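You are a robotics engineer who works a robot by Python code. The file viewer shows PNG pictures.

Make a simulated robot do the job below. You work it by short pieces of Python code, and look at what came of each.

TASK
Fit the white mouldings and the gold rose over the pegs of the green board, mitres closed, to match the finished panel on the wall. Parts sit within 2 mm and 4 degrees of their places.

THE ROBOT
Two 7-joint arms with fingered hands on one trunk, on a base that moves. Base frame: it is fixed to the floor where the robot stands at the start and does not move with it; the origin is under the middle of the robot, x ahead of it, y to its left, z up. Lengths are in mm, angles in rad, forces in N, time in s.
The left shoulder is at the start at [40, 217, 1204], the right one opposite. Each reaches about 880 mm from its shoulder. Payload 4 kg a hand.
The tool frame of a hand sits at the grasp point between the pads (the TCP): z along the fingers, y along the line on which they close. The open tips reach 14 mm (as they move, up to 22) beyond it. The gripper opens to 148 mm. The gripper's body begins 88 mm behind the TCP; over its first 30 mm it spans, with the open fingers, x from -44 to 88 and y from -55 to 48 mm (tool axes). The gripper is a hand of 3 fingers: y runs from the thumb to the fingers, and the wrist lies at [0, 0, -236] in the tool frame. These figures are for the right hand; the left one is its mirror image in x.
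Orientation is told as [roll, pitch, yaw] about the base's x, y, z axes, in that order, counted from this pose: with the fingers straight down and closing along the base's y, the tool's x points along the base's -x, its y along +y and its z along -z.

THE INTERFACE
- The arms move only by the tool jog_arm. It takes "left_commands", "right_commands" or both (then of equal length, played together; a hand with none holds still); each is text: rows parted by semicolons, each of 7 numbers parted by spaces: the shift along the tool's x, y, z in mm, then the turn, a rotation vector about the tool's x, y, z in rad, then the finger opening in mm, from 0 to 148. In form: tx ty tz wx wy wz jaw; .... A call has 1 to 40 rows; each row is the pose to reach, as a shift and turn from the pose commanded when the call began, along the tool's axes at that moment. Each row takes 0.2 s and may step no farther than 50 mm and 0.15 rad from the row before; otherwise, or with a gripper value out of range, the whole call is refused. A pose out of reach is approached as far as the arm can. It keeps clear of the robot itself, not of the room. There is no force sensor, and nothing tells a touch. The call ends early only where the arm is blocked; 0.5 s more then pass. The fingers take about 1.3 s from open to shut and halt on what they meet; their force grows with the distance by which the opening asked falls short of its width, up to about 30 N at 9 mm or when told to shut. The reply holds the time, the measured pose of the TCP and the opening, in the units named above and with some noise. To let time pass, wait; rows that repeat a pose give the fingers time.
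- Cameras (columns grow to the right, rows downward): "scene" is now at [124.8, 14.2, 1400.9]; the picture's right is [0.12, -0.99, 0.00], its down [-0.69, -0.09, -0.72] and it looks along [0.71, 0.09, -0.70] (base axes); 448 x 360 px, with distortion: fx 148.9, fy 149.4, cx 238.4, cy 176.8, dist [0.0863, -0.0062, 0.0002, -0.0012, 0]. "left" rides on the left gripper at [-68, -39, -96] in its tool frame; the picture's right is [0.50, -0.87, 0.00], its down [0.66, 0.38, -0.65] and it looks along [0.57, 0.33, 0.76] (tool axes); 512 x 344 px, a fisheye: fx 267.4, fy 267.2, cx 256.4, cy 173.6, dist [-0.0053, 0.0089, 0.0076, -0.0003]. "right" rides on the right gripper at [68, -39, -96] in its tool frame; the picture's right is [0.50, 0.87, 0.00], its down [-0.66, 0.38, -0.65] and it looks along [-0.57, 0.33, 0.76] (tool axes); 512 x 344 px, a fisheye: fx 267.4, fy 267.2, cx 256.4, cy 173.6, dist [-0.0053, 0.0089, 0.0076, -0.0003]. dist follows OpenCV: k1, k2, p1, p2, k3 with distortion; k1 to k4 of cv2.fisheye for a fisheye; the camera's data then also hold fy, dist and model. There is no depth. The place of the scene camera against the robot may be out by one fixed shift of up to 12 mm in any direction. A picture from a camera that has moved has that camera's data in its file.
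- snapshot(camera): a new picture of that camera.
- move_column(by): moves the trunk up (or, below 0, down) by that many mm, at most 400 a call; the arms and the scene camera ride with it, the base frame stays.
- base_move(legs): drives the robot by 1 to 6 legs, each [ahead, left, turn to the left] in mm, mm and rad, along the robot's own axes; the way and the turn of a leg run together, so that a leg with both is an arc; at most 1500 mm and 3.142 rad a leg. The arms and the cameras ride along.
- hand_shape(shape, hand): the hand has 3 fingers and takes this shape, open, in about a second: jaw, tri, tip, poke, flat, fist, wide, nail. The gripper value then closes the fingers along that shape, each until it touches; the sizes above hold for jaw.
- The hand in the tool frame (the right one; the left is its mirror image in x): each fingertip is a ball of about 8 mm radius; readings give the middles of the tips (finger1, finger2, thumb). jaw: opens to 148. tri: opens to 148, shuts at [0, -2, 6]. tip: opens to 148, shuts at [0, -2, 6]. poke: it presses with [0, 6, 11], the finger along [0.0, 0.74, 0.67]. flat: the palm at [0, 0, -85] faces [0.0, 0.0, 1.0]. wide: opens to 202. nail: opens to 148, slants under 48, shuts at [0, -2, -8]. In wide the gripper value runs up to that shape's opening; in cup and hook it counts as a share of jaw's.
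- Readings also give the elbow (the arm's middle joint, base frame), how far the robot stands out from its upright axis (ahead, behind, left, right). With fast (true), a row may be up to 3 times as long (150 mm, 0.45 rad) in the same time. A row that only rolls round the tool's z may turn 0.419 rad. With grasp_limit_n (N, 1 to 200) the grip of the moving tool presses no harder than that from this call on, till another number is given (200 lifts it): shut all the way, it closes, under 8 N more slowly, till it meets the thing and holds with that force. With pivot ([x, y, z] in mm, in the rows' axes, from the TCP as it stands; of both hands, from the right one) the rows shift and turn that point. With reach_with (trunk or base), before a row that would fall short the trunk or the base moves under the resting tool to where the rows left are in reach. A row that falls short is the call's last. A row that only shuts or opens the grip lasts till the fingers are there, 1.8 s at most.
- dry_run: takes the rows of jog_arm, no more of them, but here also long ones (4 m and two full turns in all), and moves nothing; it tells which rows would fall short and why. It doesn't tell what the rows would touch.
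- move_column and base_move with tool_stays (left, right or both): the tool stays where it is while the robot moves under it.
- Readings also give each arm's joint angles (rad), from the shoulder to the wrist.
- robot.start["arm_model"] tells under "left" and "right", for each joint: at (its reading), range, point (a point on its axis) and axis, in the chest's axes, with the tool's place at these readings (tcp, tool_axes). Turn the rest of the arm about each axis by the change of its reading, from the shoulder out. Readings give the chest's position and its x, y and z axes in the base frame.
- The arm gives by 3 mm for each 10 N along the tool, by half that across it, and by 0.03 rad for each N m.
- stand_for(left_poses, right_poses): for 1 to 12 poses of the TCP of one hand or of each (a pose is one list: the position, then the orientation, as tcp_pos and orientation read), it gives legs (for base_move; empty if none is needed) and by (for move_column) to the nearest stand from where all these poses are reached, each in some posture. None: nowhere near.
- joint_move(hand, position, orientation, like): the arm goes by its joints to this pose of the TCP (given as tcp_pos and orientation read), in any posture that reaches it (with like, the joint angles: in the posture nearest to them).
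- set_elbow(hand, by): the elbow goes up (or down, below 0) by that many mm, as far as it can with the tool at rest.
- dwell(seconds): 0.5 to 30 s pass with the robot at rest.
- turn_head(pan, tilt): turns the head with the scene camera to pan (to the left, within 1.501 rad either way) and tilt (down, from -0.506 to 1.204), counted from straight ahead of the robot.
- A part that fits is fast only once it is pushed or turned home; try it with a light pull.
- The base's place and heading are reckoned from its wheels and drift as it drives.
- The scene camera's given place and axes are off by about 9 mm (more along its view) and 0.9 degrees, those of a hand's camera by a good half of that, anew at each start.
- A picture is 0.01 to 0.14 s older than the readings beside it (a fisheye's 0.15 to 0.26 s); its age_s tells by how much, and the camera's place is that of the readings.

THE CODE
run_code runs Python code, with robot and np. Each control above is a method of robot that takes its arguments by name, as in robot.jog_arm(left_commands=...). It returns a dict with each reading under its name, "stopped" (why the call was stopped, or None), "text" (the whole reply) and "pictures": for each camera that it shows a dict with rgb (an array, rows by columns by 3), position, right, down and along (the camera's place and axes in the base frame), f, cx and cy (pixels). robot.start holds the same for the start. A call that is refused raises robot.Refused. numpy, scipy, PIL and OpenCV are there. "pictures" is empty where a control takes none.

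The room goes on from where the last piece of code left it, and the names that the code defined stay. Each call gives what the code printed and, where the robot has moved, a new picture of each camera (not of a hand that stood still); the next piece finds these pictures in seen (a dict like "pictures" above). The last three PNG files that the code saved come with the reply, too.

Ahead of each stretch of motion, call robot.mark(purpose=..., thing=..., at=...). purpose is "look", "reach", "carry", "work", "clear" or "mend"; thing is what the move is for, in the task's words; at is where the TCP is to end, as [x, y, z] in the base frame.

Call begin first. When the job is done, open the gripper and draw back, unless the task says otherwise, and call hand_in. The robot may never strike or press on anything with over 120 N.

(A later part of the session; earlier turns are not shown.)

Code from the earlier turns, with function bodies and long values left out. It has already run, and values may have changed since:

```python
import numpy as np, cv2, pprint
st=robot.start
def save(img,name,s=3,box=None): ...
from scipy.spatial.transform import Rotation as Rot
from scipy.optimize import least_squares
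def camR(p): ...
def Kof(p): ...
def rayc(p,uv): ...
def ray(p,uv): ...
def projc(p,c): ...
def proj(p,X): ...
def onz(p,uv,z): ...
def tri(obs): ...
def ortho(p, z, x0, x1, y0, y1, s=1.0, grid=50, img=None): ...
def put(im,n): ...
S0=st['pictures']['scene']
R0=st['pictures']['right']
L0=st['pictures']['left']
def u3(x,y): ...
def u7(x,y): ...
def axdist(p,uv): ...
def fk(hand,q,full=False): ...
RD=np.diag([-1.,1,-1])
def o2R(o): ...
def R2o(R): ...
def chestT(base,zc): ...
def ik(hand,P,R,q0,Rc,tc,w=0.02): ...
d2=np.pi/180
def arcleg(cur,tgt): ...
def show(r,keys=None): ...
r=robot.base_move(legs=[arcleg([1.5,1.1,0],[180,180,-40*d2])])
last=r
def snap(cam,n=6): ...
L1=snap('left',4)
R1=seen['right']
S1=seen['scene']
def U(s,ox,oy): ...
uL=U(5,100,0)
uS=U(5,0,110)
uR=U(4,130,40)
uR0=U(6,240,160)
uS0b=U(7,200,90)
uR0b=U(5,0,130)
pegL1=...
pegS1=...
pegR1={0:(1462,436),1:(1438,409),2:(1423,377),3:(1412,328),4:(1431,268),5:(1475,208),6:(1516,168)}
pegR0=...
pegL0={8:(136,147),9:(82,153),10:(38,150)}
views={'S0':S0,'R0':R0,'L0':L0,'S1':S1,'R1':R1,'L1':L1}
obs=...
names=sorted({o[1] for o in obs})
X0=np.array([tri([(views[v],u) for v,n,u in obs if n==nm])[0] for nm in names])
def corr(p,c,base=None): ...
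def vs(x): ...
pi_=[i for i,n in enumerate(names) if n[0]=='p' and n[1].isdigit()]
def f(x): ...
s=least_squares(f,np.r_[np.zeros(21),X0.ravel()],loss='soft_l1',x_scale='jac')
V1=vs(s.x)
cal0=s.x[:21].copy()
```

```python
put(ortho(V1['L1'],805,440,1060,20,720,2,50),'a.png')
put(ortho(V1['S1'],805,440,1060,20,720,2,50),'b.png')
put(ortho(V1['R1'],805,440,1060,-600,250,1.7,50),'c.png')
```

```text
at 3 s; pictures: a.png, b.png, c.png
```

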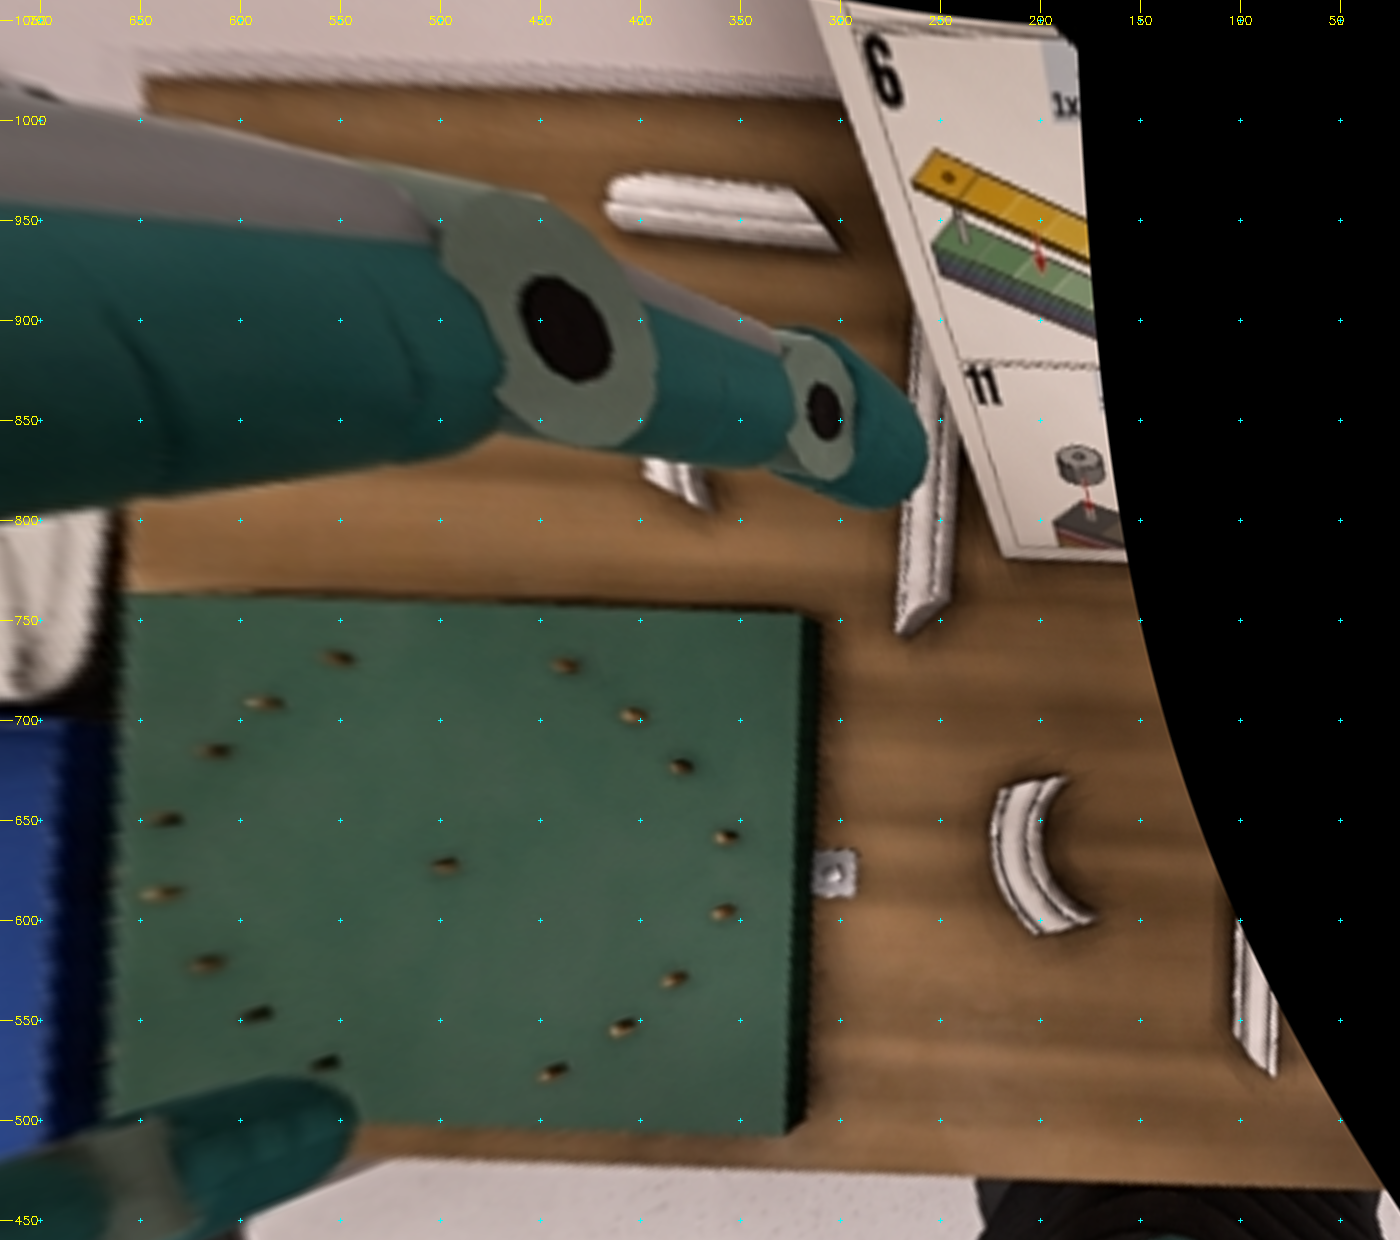

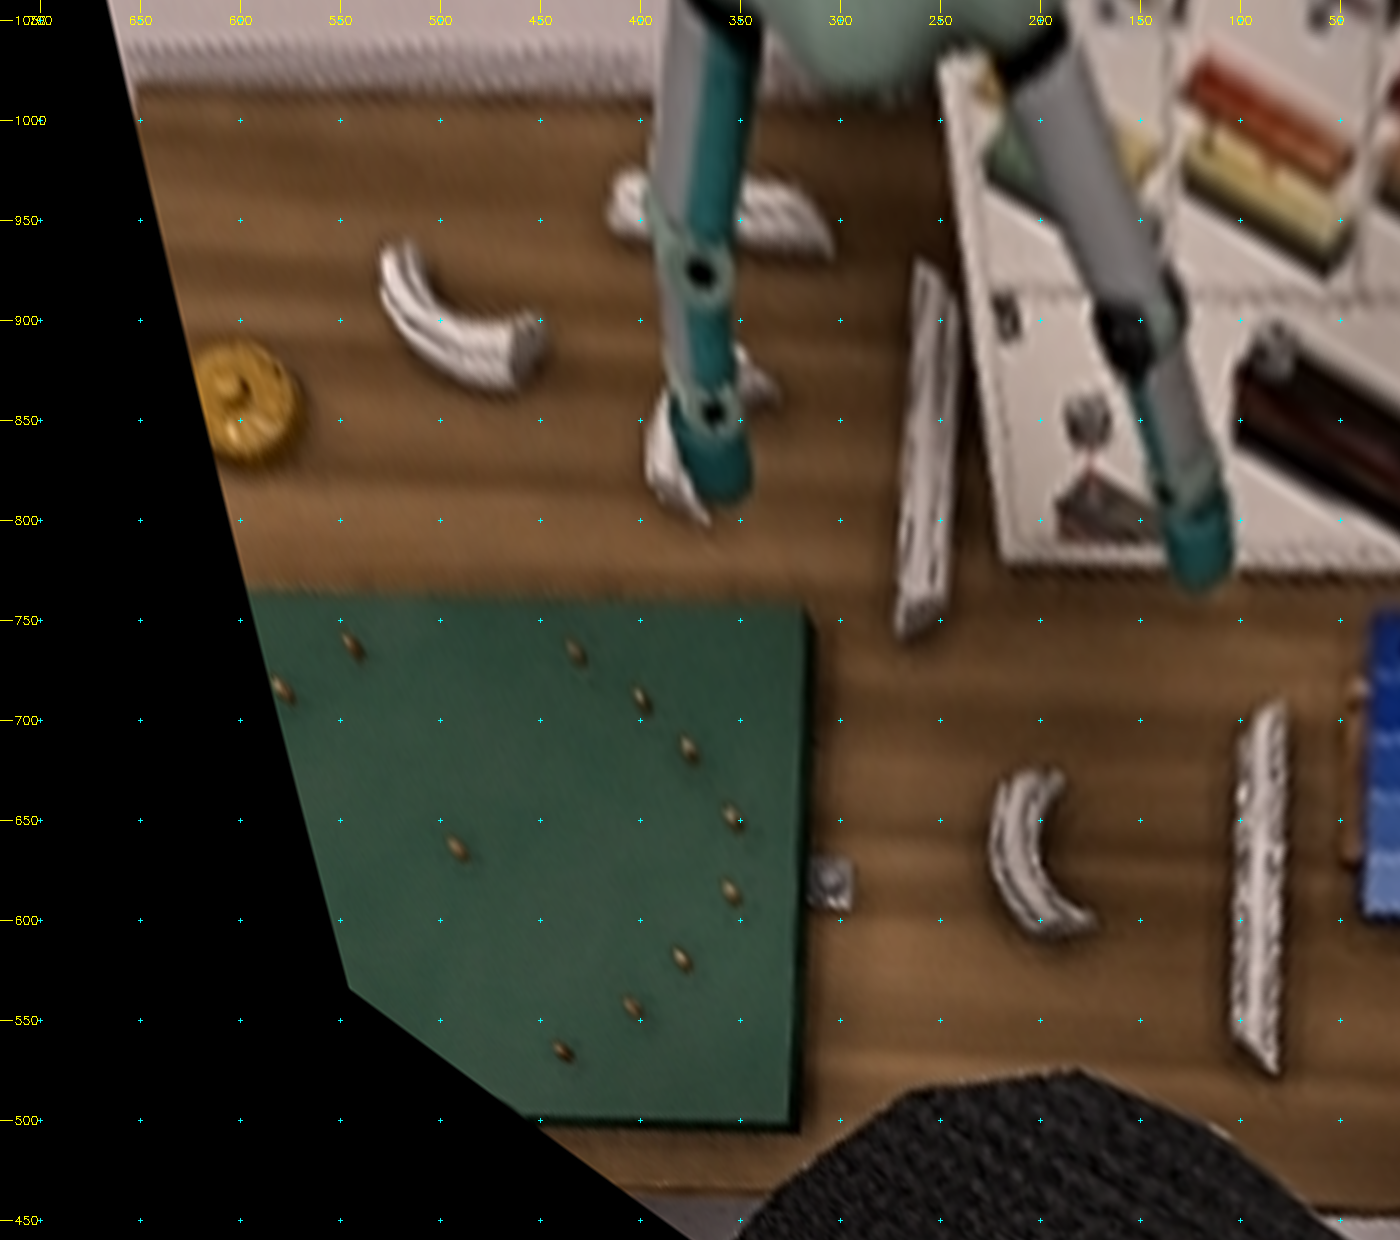

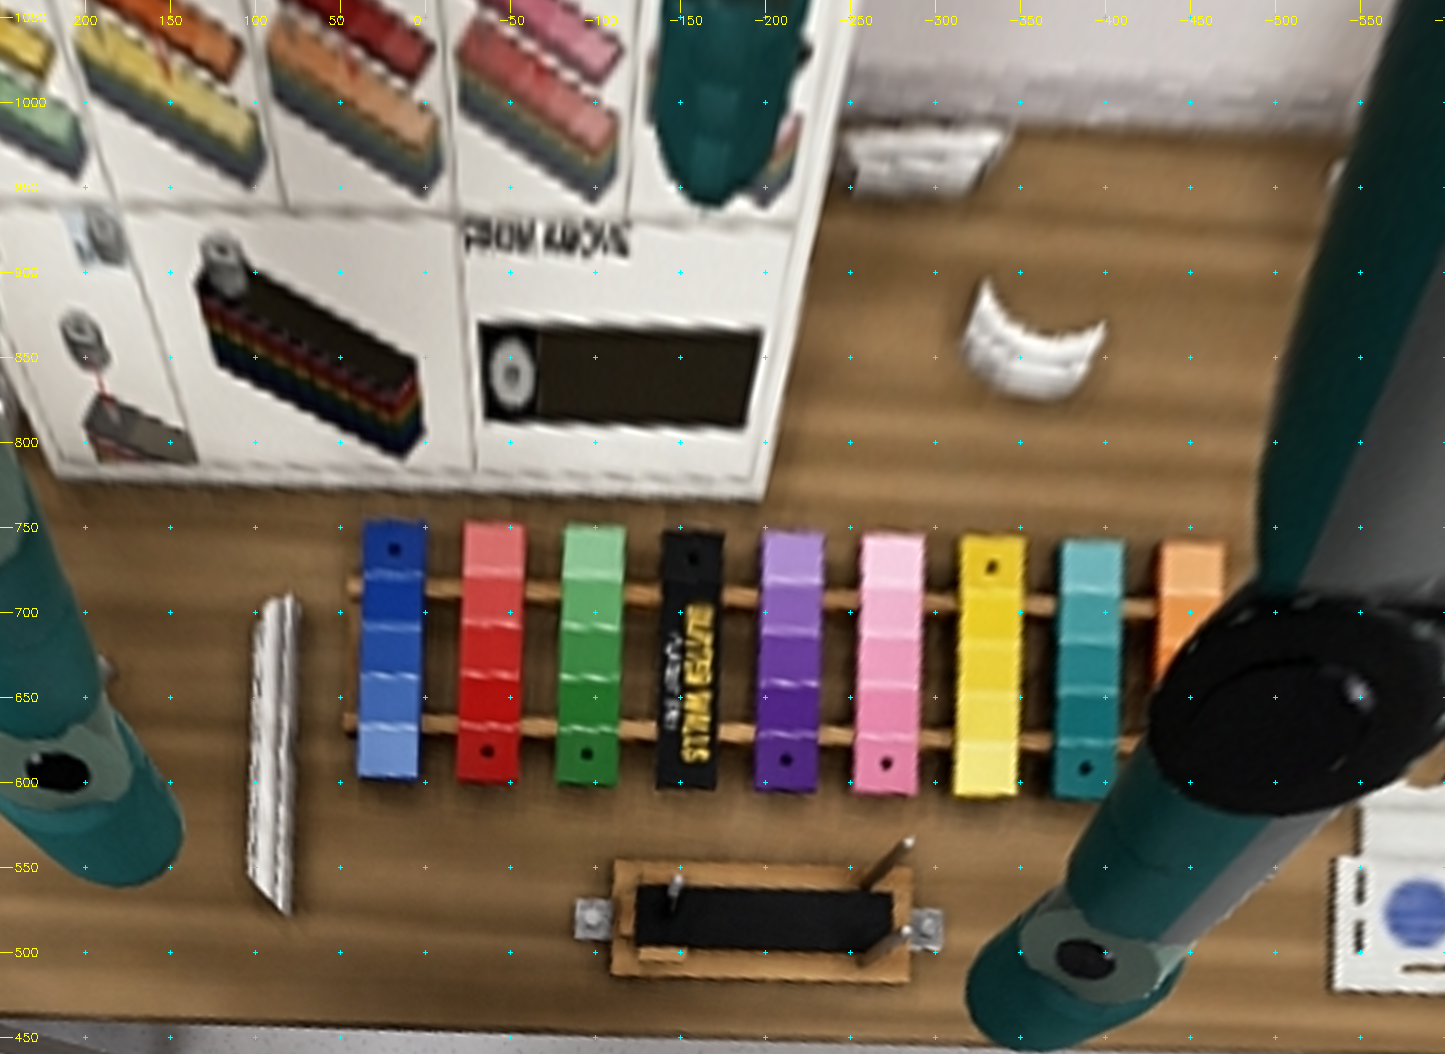

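```python
def poseR(p): return Rot.from_rotvec([p[4],p[5],0]).as_matrix()@Rot.from_euler('z',p[3]).as_matrix()@RD
YAW={'left':-0.704,'right':-0.705}
def curpose(hand,r=None):
    r=r or last
    R=o2R(r[hand+'_orientation'])@RD; z=R[:,2]
    ax=np.cross([0,0,1],z); n=np.linalg.norm(ax); tv=ax/n*np.arcsin(n) if n>1e-9 else ax
    Rz=Rot.from_rotvec(-tv).as_matrix()@R; y=np.arctan2(Rz[1,0],Rz[0,0])
    y+=2*np.pi*np.round((YAW[hand]-y)/(2*np.pi))
    return np.r_[r[hand+'_tcp_pos'],y,tv[:2]]
JAW={'left':148.,'right':148.}
def mkpath(p0,wps,step=40,rstep=0.13,blend=40,ease=True,nmin=1):
    W=[np.array(p0,float)]+[np.array(w,float) for w in wps]   # x y z yaw tx ty jaw
    sc=np.array([1,1,1,step/rstep,step/rstep,step/rstep,0])
    def dist(a,b):
        d=b-a; return max(np.linalg.norm(d[:3]),np.linalg.norm(d[3:6])*step/rstep,1e-6)
    pts=[W[0]]
    for i in range(1,len(W)-1):
        a,b,c=W[i-1],W[i],W[i+1]
        bl=blend[i-1] if hasattr(blend,'__len__') else blend
        e=b+(a-b)*min(0.5,bl/dist(a,b)); g=b+(c-b)*min(0.5,bl/dist(b,c))
        for t in np.linspace(0,1,12): pts.append((1-t)**2*e+2*t*(1-t)*b+t*t*g)
    pts.append(W[-1]); pts=np.array(pts)
    s=np.r_[0,np.cumsum([dist(a,b) for a,b in zip(pts[:-1],pts[1:])])]
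    n=max(nmin,int(np.ceil(s[-1]/step)))
    while True:
        if ease and n>=3:
            w=np.ones(n); w[0]=0.5; w[-1]=0.35
            if n>=6: w[-2]=0.7; w[1]=0.85
        else: w=np.ones(n)
        ds=w/w.sum()*s[-1]
        if ds.max()<=step*1.001: break
        n+=1
    ss=np.cumsum(ds)
    return np.array([[np.interp(v,s,pts[:,k]) for k in range(7)] for v in ss])
def rowsof(p0,path):
    R0_=poseR(p0); out=[]; prev=np.zeros(3)
    for p in path:
        t=R0_.T@(p[:3]-p0[:3]); w=Rot.from_matrix(R0_.T@poseR(p)).as_rotvec()
        a=np.linalg.norm(w)
        if a>1e-6:
            w2=w*(a-2*np.pi)/a
            if np.linalg.norm(w2-prev)<np.linalg.norm(w-prev): w=w2
        prev=w
        out.append('%.2f %.2f %.2f %.4f %.4f %.4f %.1f'%(*t,*w,p[6]))
    return '; '.join(out)
LOG=[]
def go(wps,hand='left',dry=False,step=42,rstep=0.135,blend=40,ease=True,nmin=1,quiet=False,**kw):
    global last
    p0=np.r_[curpose(hand),JAW[hand]]
    path=mkpath(p0,wps,step,rstep,blend,ease,nmin); rows=rowsof(p0,path)
    if dry:
        r=robot.dry_run(**{hand+'_commands':rows}); print(len(path),r['text']); return r
    r=robot.jog_arm(**{hand+'_commands':rows},**kw); last=r; YAW[hand]=path[-1][3]; JAW[hand]=path[-1][6]
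    LOG.append({k:v for k,v in r.items() if k not in('pictures','text')})
    if not quiet:
        c=curpose(hand)
        print('rows',len(path),'stopped',r['stopped'],'pose',c.round(3),'err',(c-path[-1][:6]).round(3),'w',r[hand+'_width'],'\n tips',r[hand+'_fingertips'],'q',r[hand+'_joint angles'],'elbow',r[hand+'_elbow'],'chest',r['chest position'])
    return r
wp=[[635,208,915,13*d2,0,0,70]]
go(wp,dry=True)
robot.mark(purpose='reach',thing='white corner moulding',at=[635,206,803])
r=go(wp); print(r['text'])
L2=snap('left',4); L2['rd']=LOG[-1]
save(L2['rgb'],'a.png',3)
```

```text
9 every row is in reach
left fingertips at the last pose, as now bent (base frame): [[694.0, 264.0, 910.0], [556.0, 232.0, 910.0], [653.0, 128.0, 910.0]]
rows 9 stopped None pose [633.    208.8   914.6     0.221  -0.001  -0.001] err [-2.     0.8   -0.4   -0.006 -0.001 -0.001] w 70.1 
 tips [[-36.8, 21.0, 5.3], [37.3, 20.9, 5.9], [-0.2, -43.6, 5.6]] q [1.004, 1.229, -1.108, 2.386, -2.429, 2.021, -0.211] elbow [666.7, 485.4, 1134.6] chest [182.8, 174.6, 1203.8]
time_s: 5.8
left_tcp_pos: [633.0, 208.8, 914.6]
left_orientation: [-0.001, -0.001, 0.221]
left_width: 70.1
left_shape: jaw
left_fingertips: [[-36.8, 21.0, 5.3], [37.3, 20.9, 5.9], [-0.2, -43.6, 5.6]]
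left_joint angles: [1.004, 1.229, -1.108, 2.386, -2.429, 2.021, -0.211]
left_elbow: [666.7, 485.4, 1134.6]
right_tcp_pos: [449.1, -96.0, 1106.6]
right_orientation: [-0.001, 0.0, -0.705]
right_width: 147.8
right_shape: jaw
right_fingertips: [[71.6, 40.8, 5.7], [-70.7, 42.1, 5.3], [0.4, -82.4, 6.1]]
right_joint angles: [1.751, 0.321, -1.304, 1.984, -2.087, 2.248, 2.482]
right_elbow: [278.0, -307.5, 1277.4]
left joints allow a turn about the tool's z of: [2.967, -3.665]
trunk travel left (down, up): [-375.0, 131.0]
robot x, y, heading: [180.0, 178.4, -0.701]
stands out: [465.0, 276.0, 623.0, 366.0]
chest position: [182.8, 174.6, 1203.8]
chest axes: [[0.7619, -0.6477, -0.0039], [0.6477, 0.7619, -0.0014], [0.0038, -0.0015, 1.0]]
head pan, tilt: [0.124, 0.77]
at 6 s; pictures: scene, left, a.png
```

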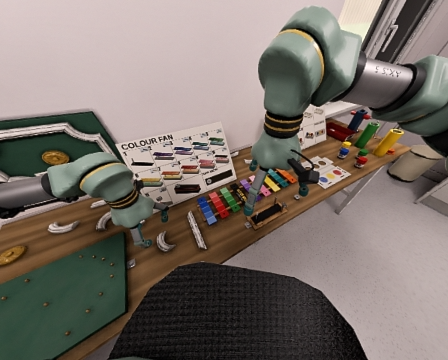

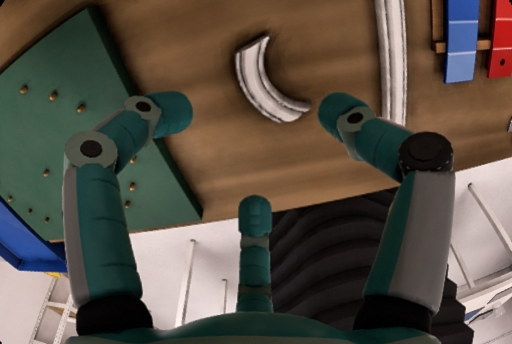

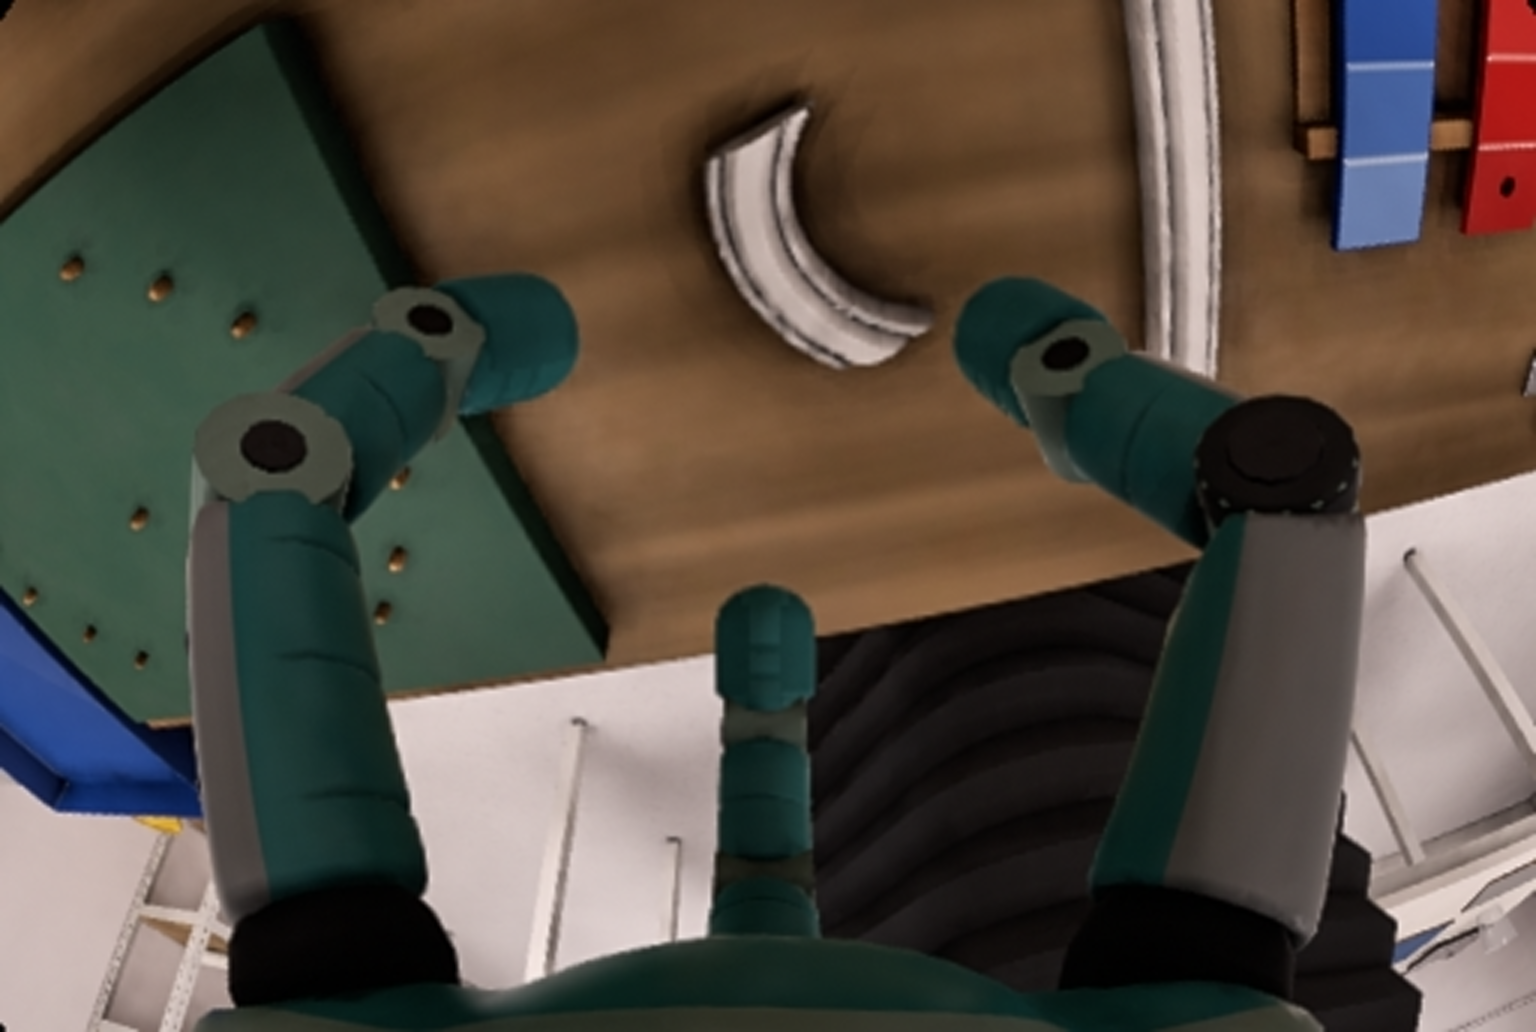

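```python
save(L2['rgb'],'a.png',12,(220,20,330,135))
save(L2['rgb'],'b.png',12,(5,70,105,125))
p=corr(L2,cal0[12:18]); 
put(ortho(p,806,580,700,150,260,10,10),'c.png')
print(L2['position'],camR(L2).T@poseR(curpose('left')), poseR(curpose('left')).T@(L2['position']-curpose('left')[:3]))
for P,rd,h in((L0,st,'left'),):
    Rt=o2R(rd['left_orientation']); print(Rt.T@(P['position']-rd['left_tcp_pos']),camR(P).T@Rt)
print(seen['left']['position'],L2['position'],L1['position'])
```

```text
[ 707.6  184.6 1011.2] [[ 0.498 -0.867 -0.002]
 [ 0.655  0.378 -0.655]
 [ 0.568  0.324  0.756]] [-67.577 -40.061 -96.492]
[-67.21  -40.597 -96.862] [[ 0.501 -0.866 -0.   ]
 [ 0.656  0.38  -0.652]
 [ 0.565  0.327  0.758]]
[ 707.6  184.6 1011.2] [ 707.6  184.6 1011.2] [ 659.5   98.7 1143. ]
at 6 s; pictures: a.png, b.png, c.png
```

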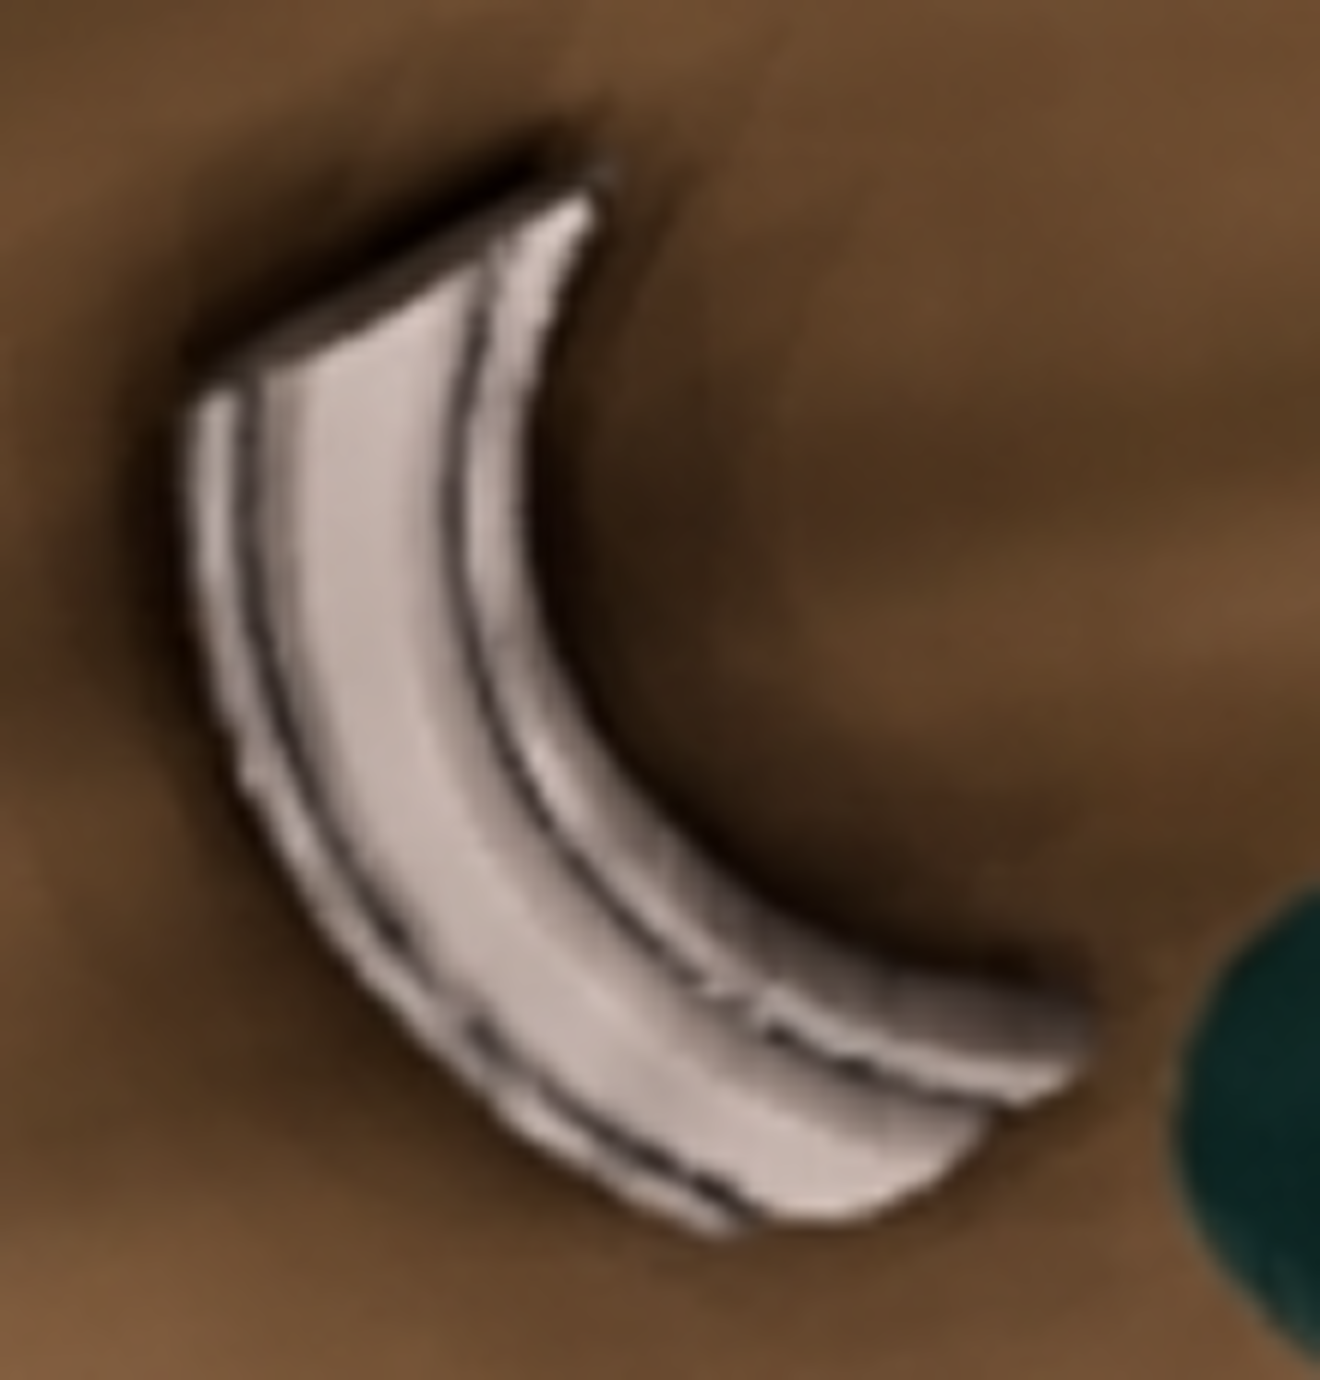

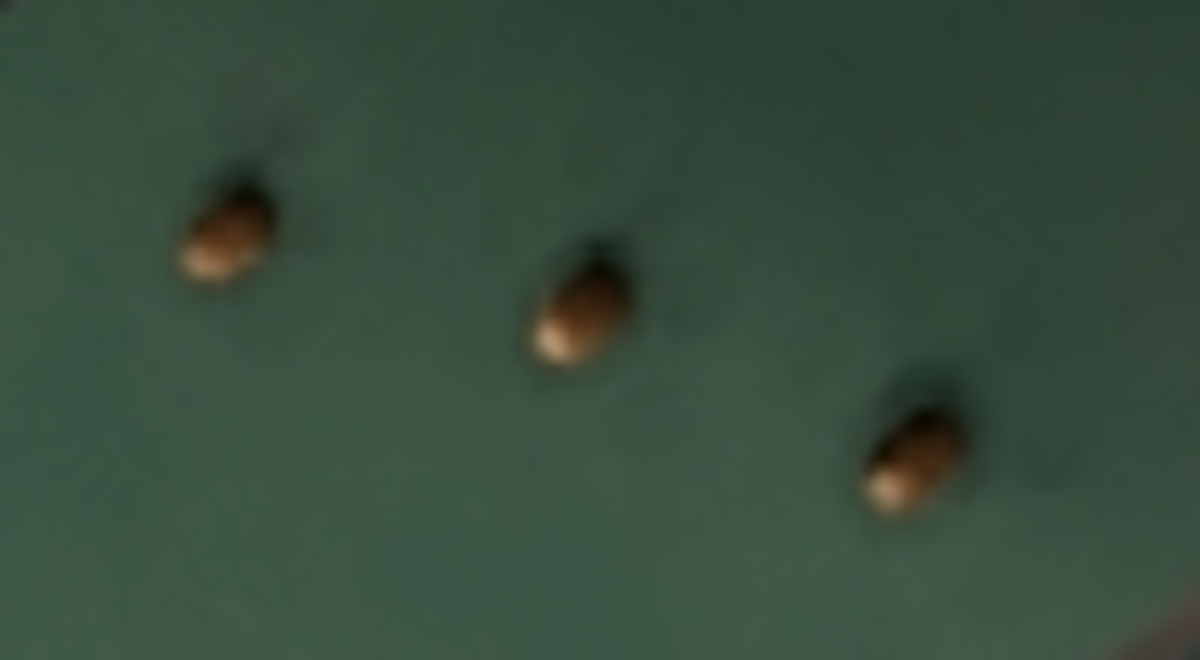

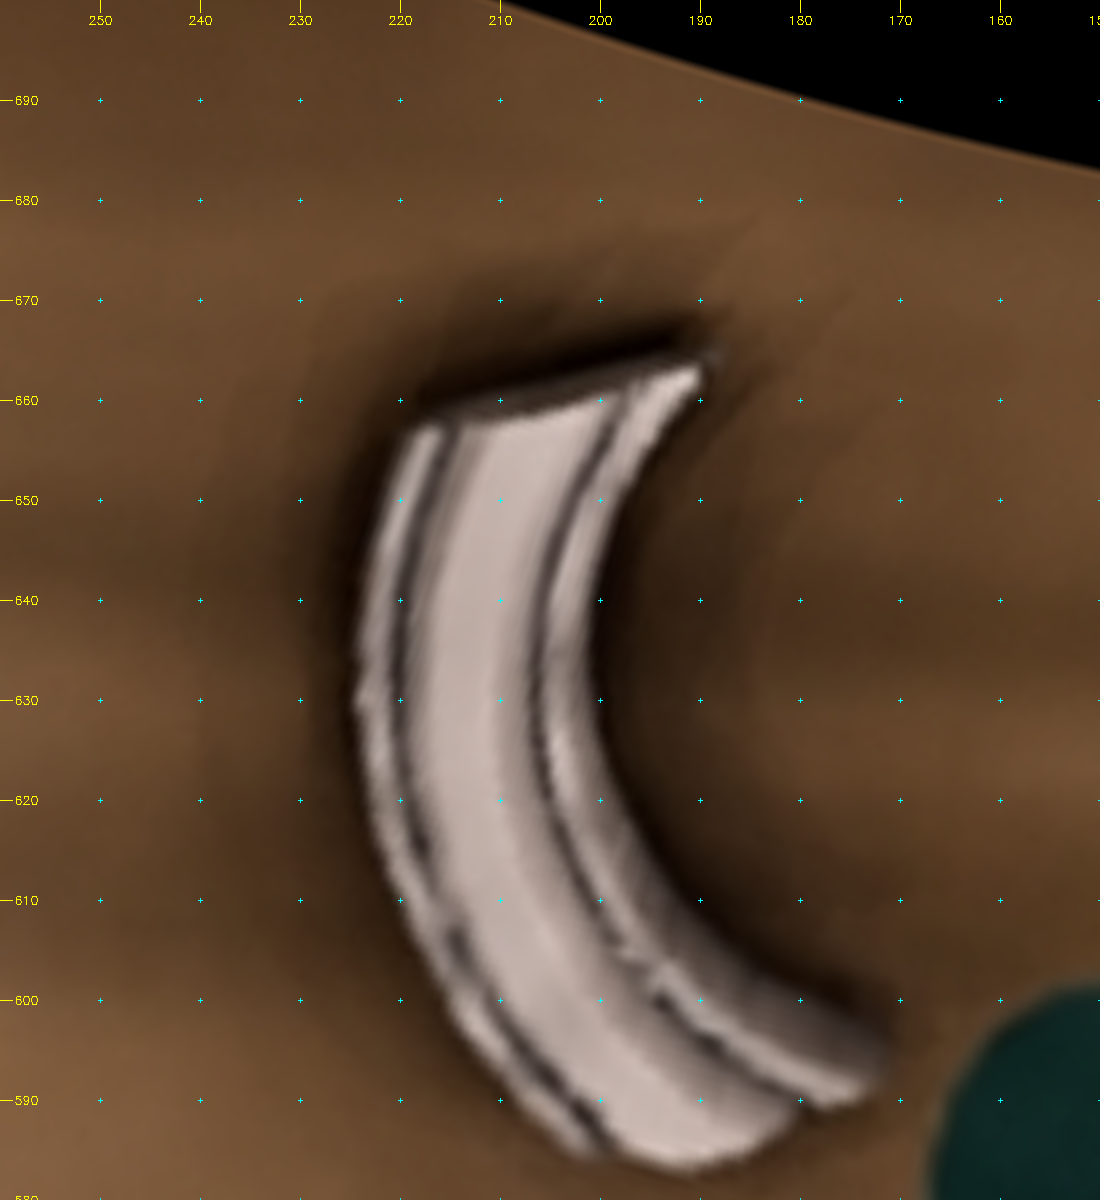

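```python
def pegs_local(g):
    a,b,ul,vs_,u1,v1,u2,v2=g
    # local: x = world-ish x (v), y = world-ish y (u)
    return np.array([(b,-ul),(v1,-u1),(v2,-u2),(vs_,-a),(-vs_,-a),(-v2,-u2),(-v1,-u1),(-b,-ul),(-b,ul),(-v1,u1),(-v2,u2),(-vs_,a),(vs_,a),(v2,u2),(v1,u1),(b,ul),(0,0)])
def Rz(a): c,s=np.cos(a),np.sin(a); return np.array([[c,-s,0],[s,c,0],[0,0,1.]])
def pegsW(B,g,dz=0):
    l=pegs_local(g); return np.c_[l,np.full(17,dz)]@Rz(B[3]).T+B[:3]
G=np.array([134.7,97.8,54.8,18,88,75,111.5,51.3]); B=np.array([628.4,483,817.6,-1.8*d2])
def pegcent(P,uv,rad):
    f=P['flt'] if 'flt' in P else P['rgb'].astype(np.float32)
    H,W=f.shape[:2]; uv=np.array(uv,float); Rr=int(np.ceil(rad*1.6+2))
    for it in range(5):
        c=np.round(uv).astype(int)
        if c[0]<Rr or c[1]<Rr or c[0]>=W-Rr or c[1]>=H-Rr: return None
        w=f[c[1]-Rr:c[1]+Rr+1,c[0]-Rr:c[0]+Rr+1]; yy,xx=np.mgrid[c[1]-Rr:c[1]+Rr+1,c[0]-Rr:c[0]+Rr+1]
        d=np.hypot(xx-uv[0],yy-uv[1]); ring=(d>rad*1.15)&(d<Rr)
        g=(w[...,1]-w[...,0])/(w[...,1]+w[...,0]+25)
        g0=np.median(g[ring])
        if g0<0.05: return None
        a=np.clip((g0*0.75-g)/(g0*0.75),0,1)*(d<rad*1.15)
        if a.sum()<3: return None
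        uv=np.array([(a*xx).sum(),(a*yy).sum()])/a.sum()
    bad=np.mean((np.abs(g[ring]-g0)>0.45*g0))
    return uv,a.sum(),bad
def findpegs(P,cal,B,maxd=6,verbose=False):
    q=corr(P,cal); X=pegsW(B,G); uv=proj(q,X); out={}
    for i in range(17):
        dist=np.linalg.norm(X[i]-q['position']); 
        if (X[i]-q['position'])@q['along']<0: continue
        rad=max(3.5,6.5*P['f']/dist+1.0)
        r=pegcent(P,uv[i],rad)
        if r is None: continue
        k=r[1]/(P['f']/dist)**2
        if verbose: print(i,(r[0]-uv[i]).round(1),round(k),round(r[2],2))
        if r[2]<0.06 and np.linalg.norm(r[0]-uv[i])<maxd and 22<k<90: out[i]=r[0]
    return out
CAL=cal0[12:18].copy()
L1['pegs']=findpegs(L1,CAL,B,verbose=True); print(); L2['pegs']=findpegs(L2,CAL,B,verbose=True)
print(L1['pegs'].keys(),L2['pegs'].keys())
```

```text
0 [-0.3 -0.2] 71 0.0
1 [ 0.1 -0.2] 74 0.0
2 [0.2 0.1] 49 0.0
3 [0.2 0.3] 57 0.0
4 [0. 0.] 66 0.0
5 [ 0.  -0.1] 68 0.0
6 [0.4 0.2] 70 0.0
7 [0.5 0.3] 72 0.0
10 [-0.2  0.4] 63 0.0
11 [-0.2  0.3] 76 0.06
12 [-0.6  0.4] 44 0.02
13 [-0.3  0.6] 56 0.0
14 [-0.4  0.5] 67 0.0
15 [-0.1  0. ] 65 0.0
16 [ 0.2 -0.1] 59 0.0

0 [2.8 6.4] 77 0.0
1 [3.  6.7] 70 0.0
2 [3.8 7.1] 63 0.0
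3 [-3.2 -4.2] 71 0.54
4 [3.8 7.5] 46 0.44
5 [3.6 6.2] 69 0.0
6 [3.  5.8] 63 0.24
9 [2.2 4.7] 58 0.0
10 [1.8 4.5] 58 0.0
16 [2.8 5.6] 75 0.0
dict_keys([0, 1, 2, 3, 4, 5, 6, 7, 10, 12, 13, 14, 15, 16]) dict_keys([9, 10])
at 6 s; pictures: none, as the robot has not moved
```

```python
L2['pegs']=findpegs(L2,CAL,B,maxd=10); print(L2['pegs'].keys())
views['L2']=L2
obs=[o for o in obs if not(o[0]=='L1' and o[1][0]=='p' and o[1][1].isdigit() and int(o[1][1:]) in L1['pegs']) and o[0]!='L2']
for k in('L1','L2'):
    for i,u in views[k]['pegs'].items(): obs.append((k,'p%d'%i,u))
obs+=[('L2','bFR',u3(262,25)),('L2','bNR',u3(605,657)),('L2','red',u3(1508,187))]
X0=s.x[21:].reshape(-1,3)
s=least_squares(f,s.x,loss='soft_l1',x_scale='jac')
print(s.x[:21],np.sqrt(np.mean(s.fun**2)))
for n,X in zip(names,s.x[21:].reshape(-1,3)): print(n,X.round(1))
for o,e in zip(obs,s.fun[:2*len(obs)].reshape(-1,2)*.4):
    if o[0] in('L2',) or np.abs(e).max()>0.9: print(o[:2],e.round(2))
```

```text
dict_keys([0, 1, 2, 5, 9, 10, 16])
[ 3.525 14.135 24.119 -0.001  0.    -0.017 -3.955 -1.985  0.351  0.002 -0.004  0.01   2.878  1.929 -5.105 -0.004  0.004 -0.001  1.954 -2.457 -0.   ] 0.6547920764862207
bFL [752.8 620.5 822.4]
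bFR [744.5 306.2 817.8]
bNR [494.3 314.1 817.3]
blue [725.6  12.6 818.3]
knob [ 509.8 -375.4  818.1]
orange [ 599.7 -440.4  816.7]
p0 [718.6 412.8 824.5]
p1 [695.4 381.1 824.5]
p10 [578.2 581.2 824.6]
p11 [611.4 601.1 824.6]
p12 [647.3 602.3 824.5]
p13 [678.7 578.6 824.6]
p14 [701.1 554.1 824.6]
p15 [722.1 520.1 824.5]
p16 [624.4 469.9 824.4]
p2 [671.2 358.7 824.6]
p3 [638.1 337.4 824.7]
p4 [602.9 338.8 824.6]
p5 [570.8 362.1 824.5]
p6 [548.1 385.9 824.7]
p7 [526.8 419.2 824.8]
p8 [530.6 526.9 824.4]
p9 [554.1 557.6 824.6]
pink [ 603.7 -267.4  817.7]
postBL [774.6 210.1 811.5]
postBR [ 761.7 -198.7  811.4]
postTR [ 913.1 -202.8 1063.1]
red [610.1 -40.5 818.1]
rose [845.3 575.  819. ]
scr2 [ 519.6 -100.2  805.8]
screw [618.5 297.3 804.9]
tFL [1011.   640.1  806.9]
('R1', 'bNR') [ 0.12 -2.36]
('L2', 'p0') [-0.15 -0.03]
('L2', 'p1') [0.03 0.01]
('L2', 'p2') [-0.15  0.07]
('L2', 'p5') [-0.01 -0.01]
('L2', 'p9') [ 0.17 -0.17]
('L2', 'p10') [0.06 0.03]
('L2', 'p16') [0.01 0.1 ]
('L2', 'bFR') [-0.04 -0.17]
('L2', 'bNR') [ 0.15 -0.03]
('L2', 'red') [-0.07  0.06]
at 6 s; pictures: none, as the robot has not moved
```

```python
RC=np.array([[0.5,-0.866,0],[0.656,0.379,-0.653],[0.566,0.326,0.757]]).T
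u_,_,vt=np.linalg.svd(RC); RC=u_@vt; TC=np.array([-67.55,-39.0,-96.5])
def toolcam(P):
    q=dict(P); q['position']=TC.copy(); q['right'],q['down'],q['along']=RC.T; return q
def sphere_outline(q,X,r):
    d=X-q['position']; D=np.linalg.norm(d); d/=D; e1=np.cross(d,[0,0,1.]); e1/=np.linalg.norm(e1); e2=np.cross(d,e1)
    t=np.linspace(0,2*np.pi,60); a=np.arcsin(r/D)
    return proj(q,q['position']+100*(np.cos(a)*d+np.sin(a)*(np.outer(np.cos(t),e1)+np.outer(np.sin(t),e2))))
def overlay(P,curves,box,s,gamma=1.0,cols=None):
    img=P['rgb'][box[1]:box[3],box[0]:box[2]]
    if gamma!=1: img=(255*(img/255.)**gamma).astype(np.uint8)
    im=cv2.resize(np.ascontiguousarray(img),None,fx=s,fy=s,interpolation=cv2.INTER_CUBIC)
    for i,c in enumerate(curves):
        pts=((np.asarray(c)-box[:2]+.5)*s-.5)
        col=cols[i] if cols else (255,0,0)
        if len(pts)==1: cv2.drawMarker(im,tuple(np.round(pts[0]).astype(int)),col,cv2.MARKER_CROSS,9,1)
        else: cv2.polylines(im,[np.round(pts*16).astype(np.int32)],False,col,1,cv2.LINE_AA,4)
    return im
for P,tips,nm,box,sc in((L2,[[-37.2,21.3,5.7],[37.2,21.3,5.7],[0,-43.2,5.7]],'a.png',(120,70,400,250),5),(L1,[[-71.2,41,6],[71,41,6],[0,-82.2,5.7]],'b.png',(50,40,460,280),3.5)):
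    cv=[];cols=[]
    for c,col in((np.zeros(6),(255,0,0)),(s.x[12:18],(255,255,0))):
        q=corr(toolcam(P),c)
        for t in tips: cv.append(sphere_outline(q,np.array(t,float),8)); cols.append(col)
    put(overlay(P,cv,box,sc,0.7,cols),nm)
```

```text
at 6 s; pictures: a.png, b.png
```

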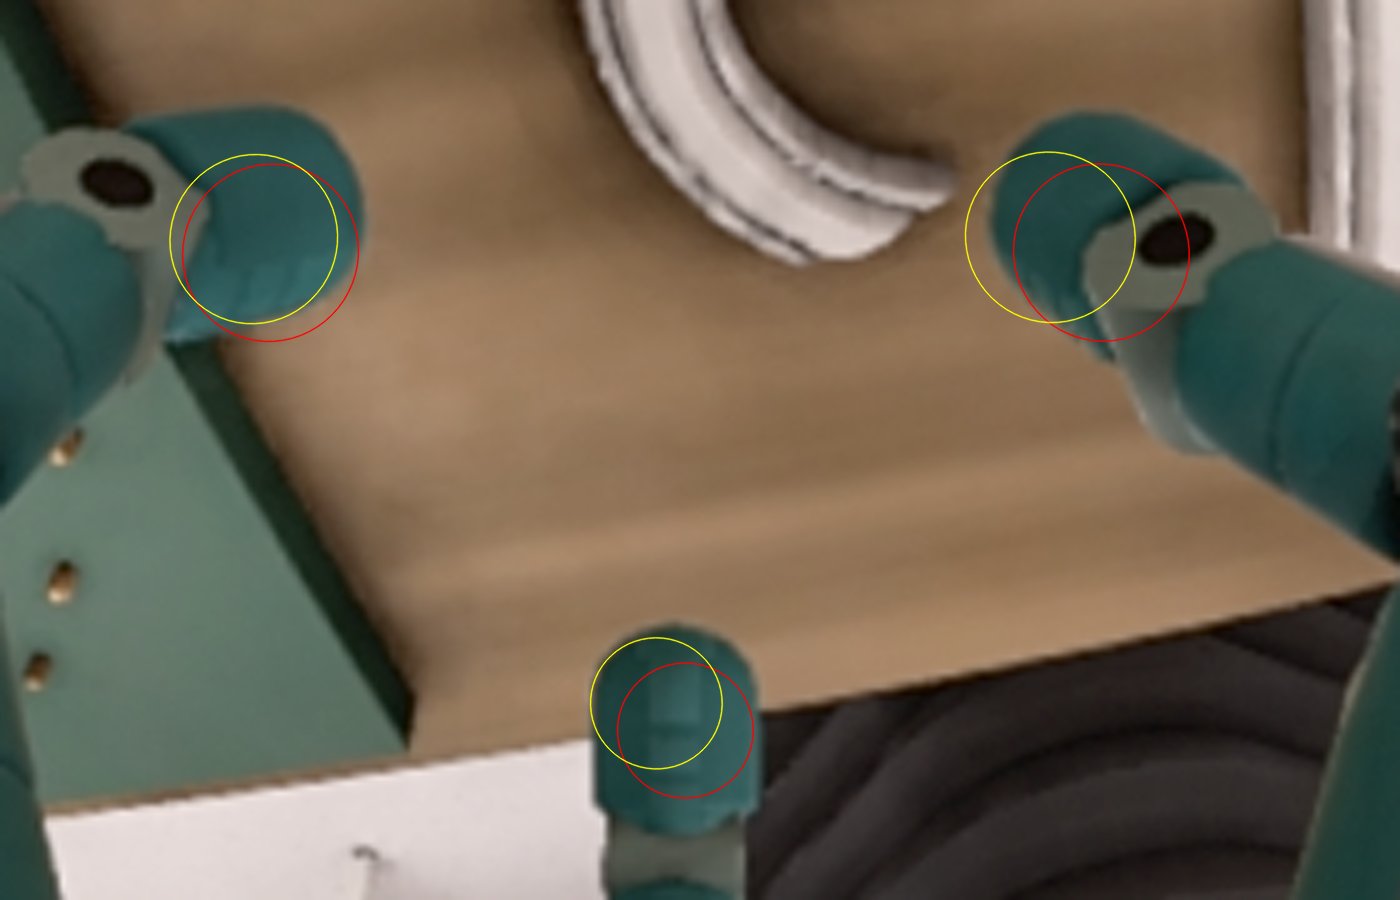

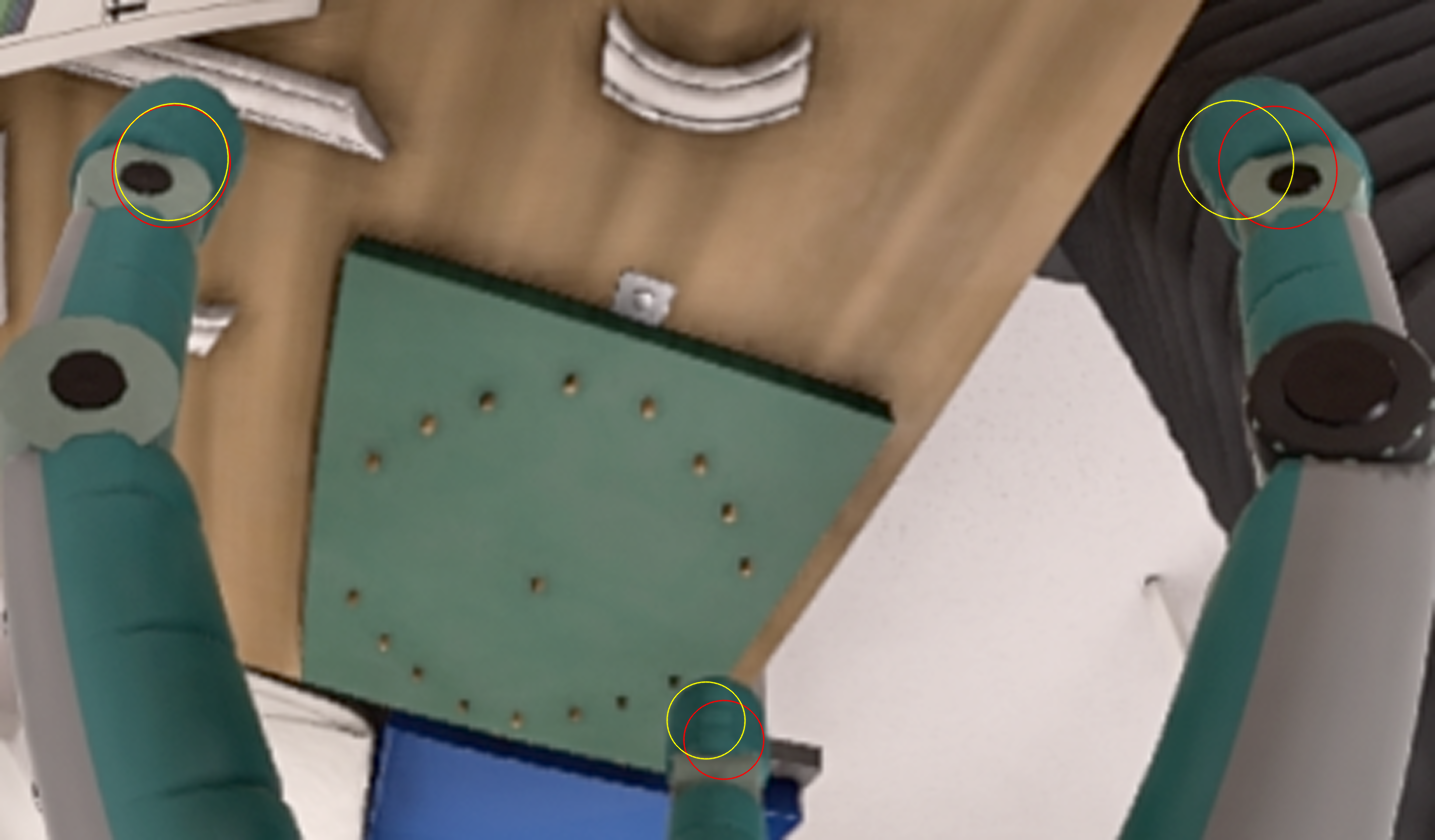

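```python
from scipy.ndimage import map_coordinates, gaussian_filter1d, gaussian_filter
def samp(img,uv):
    uv=np.asarray(uv); 
    if img.ndim==2: return map_coordinates(img,[uv[...,1],uv[...,0]],order=1,mode='nearest')
    return np.stack([samp(img[...,k],uv) for k in range(img.shape[2])],-1)
def tipedge(P,c,angs,r0,r1):
    f=P['flt'] if 'flt' in P else P['rgb'].astype(np.float32); out=[]
    for a in angs:
        d=np.array([np.cos(a*d2),np.sin(a*d2)]); t=np.arange(r0,r1,0.2)
        v=gaussian_filter1d(samp(f,np.array(c)+np.outer(t,d)),3,axis=0)
        g=np.linalg.norm(np.gradient(v,axis=0),axis=1); k=np.argmax(g)
        if g[k]>1.0 and 0<k<len(t)-1: out.append(np.array(c)+t[k]*d)
    return np.array(out)
TIPS=[]
t70=[[-37.2,21.3,5.7],[37.2,21.3,5.7],[0,-43.2,5.7]]; t148=[[-71.2,41,5.9],[71,41,5.9],[0,-82.2,5.7]]
TIPS+=[(L2,t70[0],tipedge(L2,(172,112),range(-70,45,10),15,27)),(L2,t70[1],tipedge(L2,(255,211),range(-175,0,12),12,22)),(L2,t70[2],tipedge(L2,(339,113),range(-215,-85,10),15,27))]
TIPS+=[(L0,t148[0],tipedge(L0,(100,81),range(-120,20,12),14,26)),(L0,t148[1],tipedge(L0,(255,247),range(-175,0,12),9,19)),(L0,t148[2],tipedge(L0,(410,81),range(-195,-60,12),14,26))]
def tipres(cal,rad,dz=0):
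    r=[]
    for P,t,e in TIPS:
        q=corr(toolcam(P),cal); d=ray(q,e); v=np.array(t)+[0,0,dz]-q['position']
        r.append((np.linalg.norm(np.cross(d,v),axis=1)-rad))
    return r
st_=least_squares(lambda x:np.r_[np.concatenate(tipres(x[:6],x[6]))/0.3,x[:3]/4,x[3:6]/0.006],np.r_[np.zeros(6),9.])
print(st_.x); 
for r_ in tipres(st_.x[:6],st_.x[6]): print(r_.round(1))
cv=[sphere_outline(corr(toolcam(L2),st_.x[:6]),np.array(t),st_.x[6]) for t in t70]+[e[None] for T_ in TIPS[:3] for e in T_[2]]
put(overlay(L2,cv,(120,70,400,250),5,0.7),'a.png')
```

```text
[-0.121  3.851 -1.625  0.003  0.008  0.     9.382]
[ 0.7  0.6  0.4 -0.  -0.2 -0.3 -0.4 -0.6 -0.5 -0.4 -0.3 -0.4]
[ 0.6  0.7  0.5  0.3 -0.1 -0.2 -0.4 -0.2 -0.4 -0.4 -0.2  0.1  0.4  0.3  0.4]
[-0.4 -0.5 -0.6 -0.5 -0.7 -0.6 -0.6 -0.5 -0.3 -0.1  0.1  0.3  0.5]
[-0.  -0.3 -0.3 -0.4 -0.1 -0.3 -0.1 -0.1  0.1  0.3  0.4  0.6]
[ 0.3  0.4  0.3  0.1 -0.2 -0.   0.2  0.1  0.1 -0.2  0.2  0.   0.3  0.4  0.4]
[ 0.9  0.7  0.5  0.2 -0.1 -0.1 -0.2 -0.1  0.1 -0.  -0.2  0.2]
at 6 s; pictures: a.png
```

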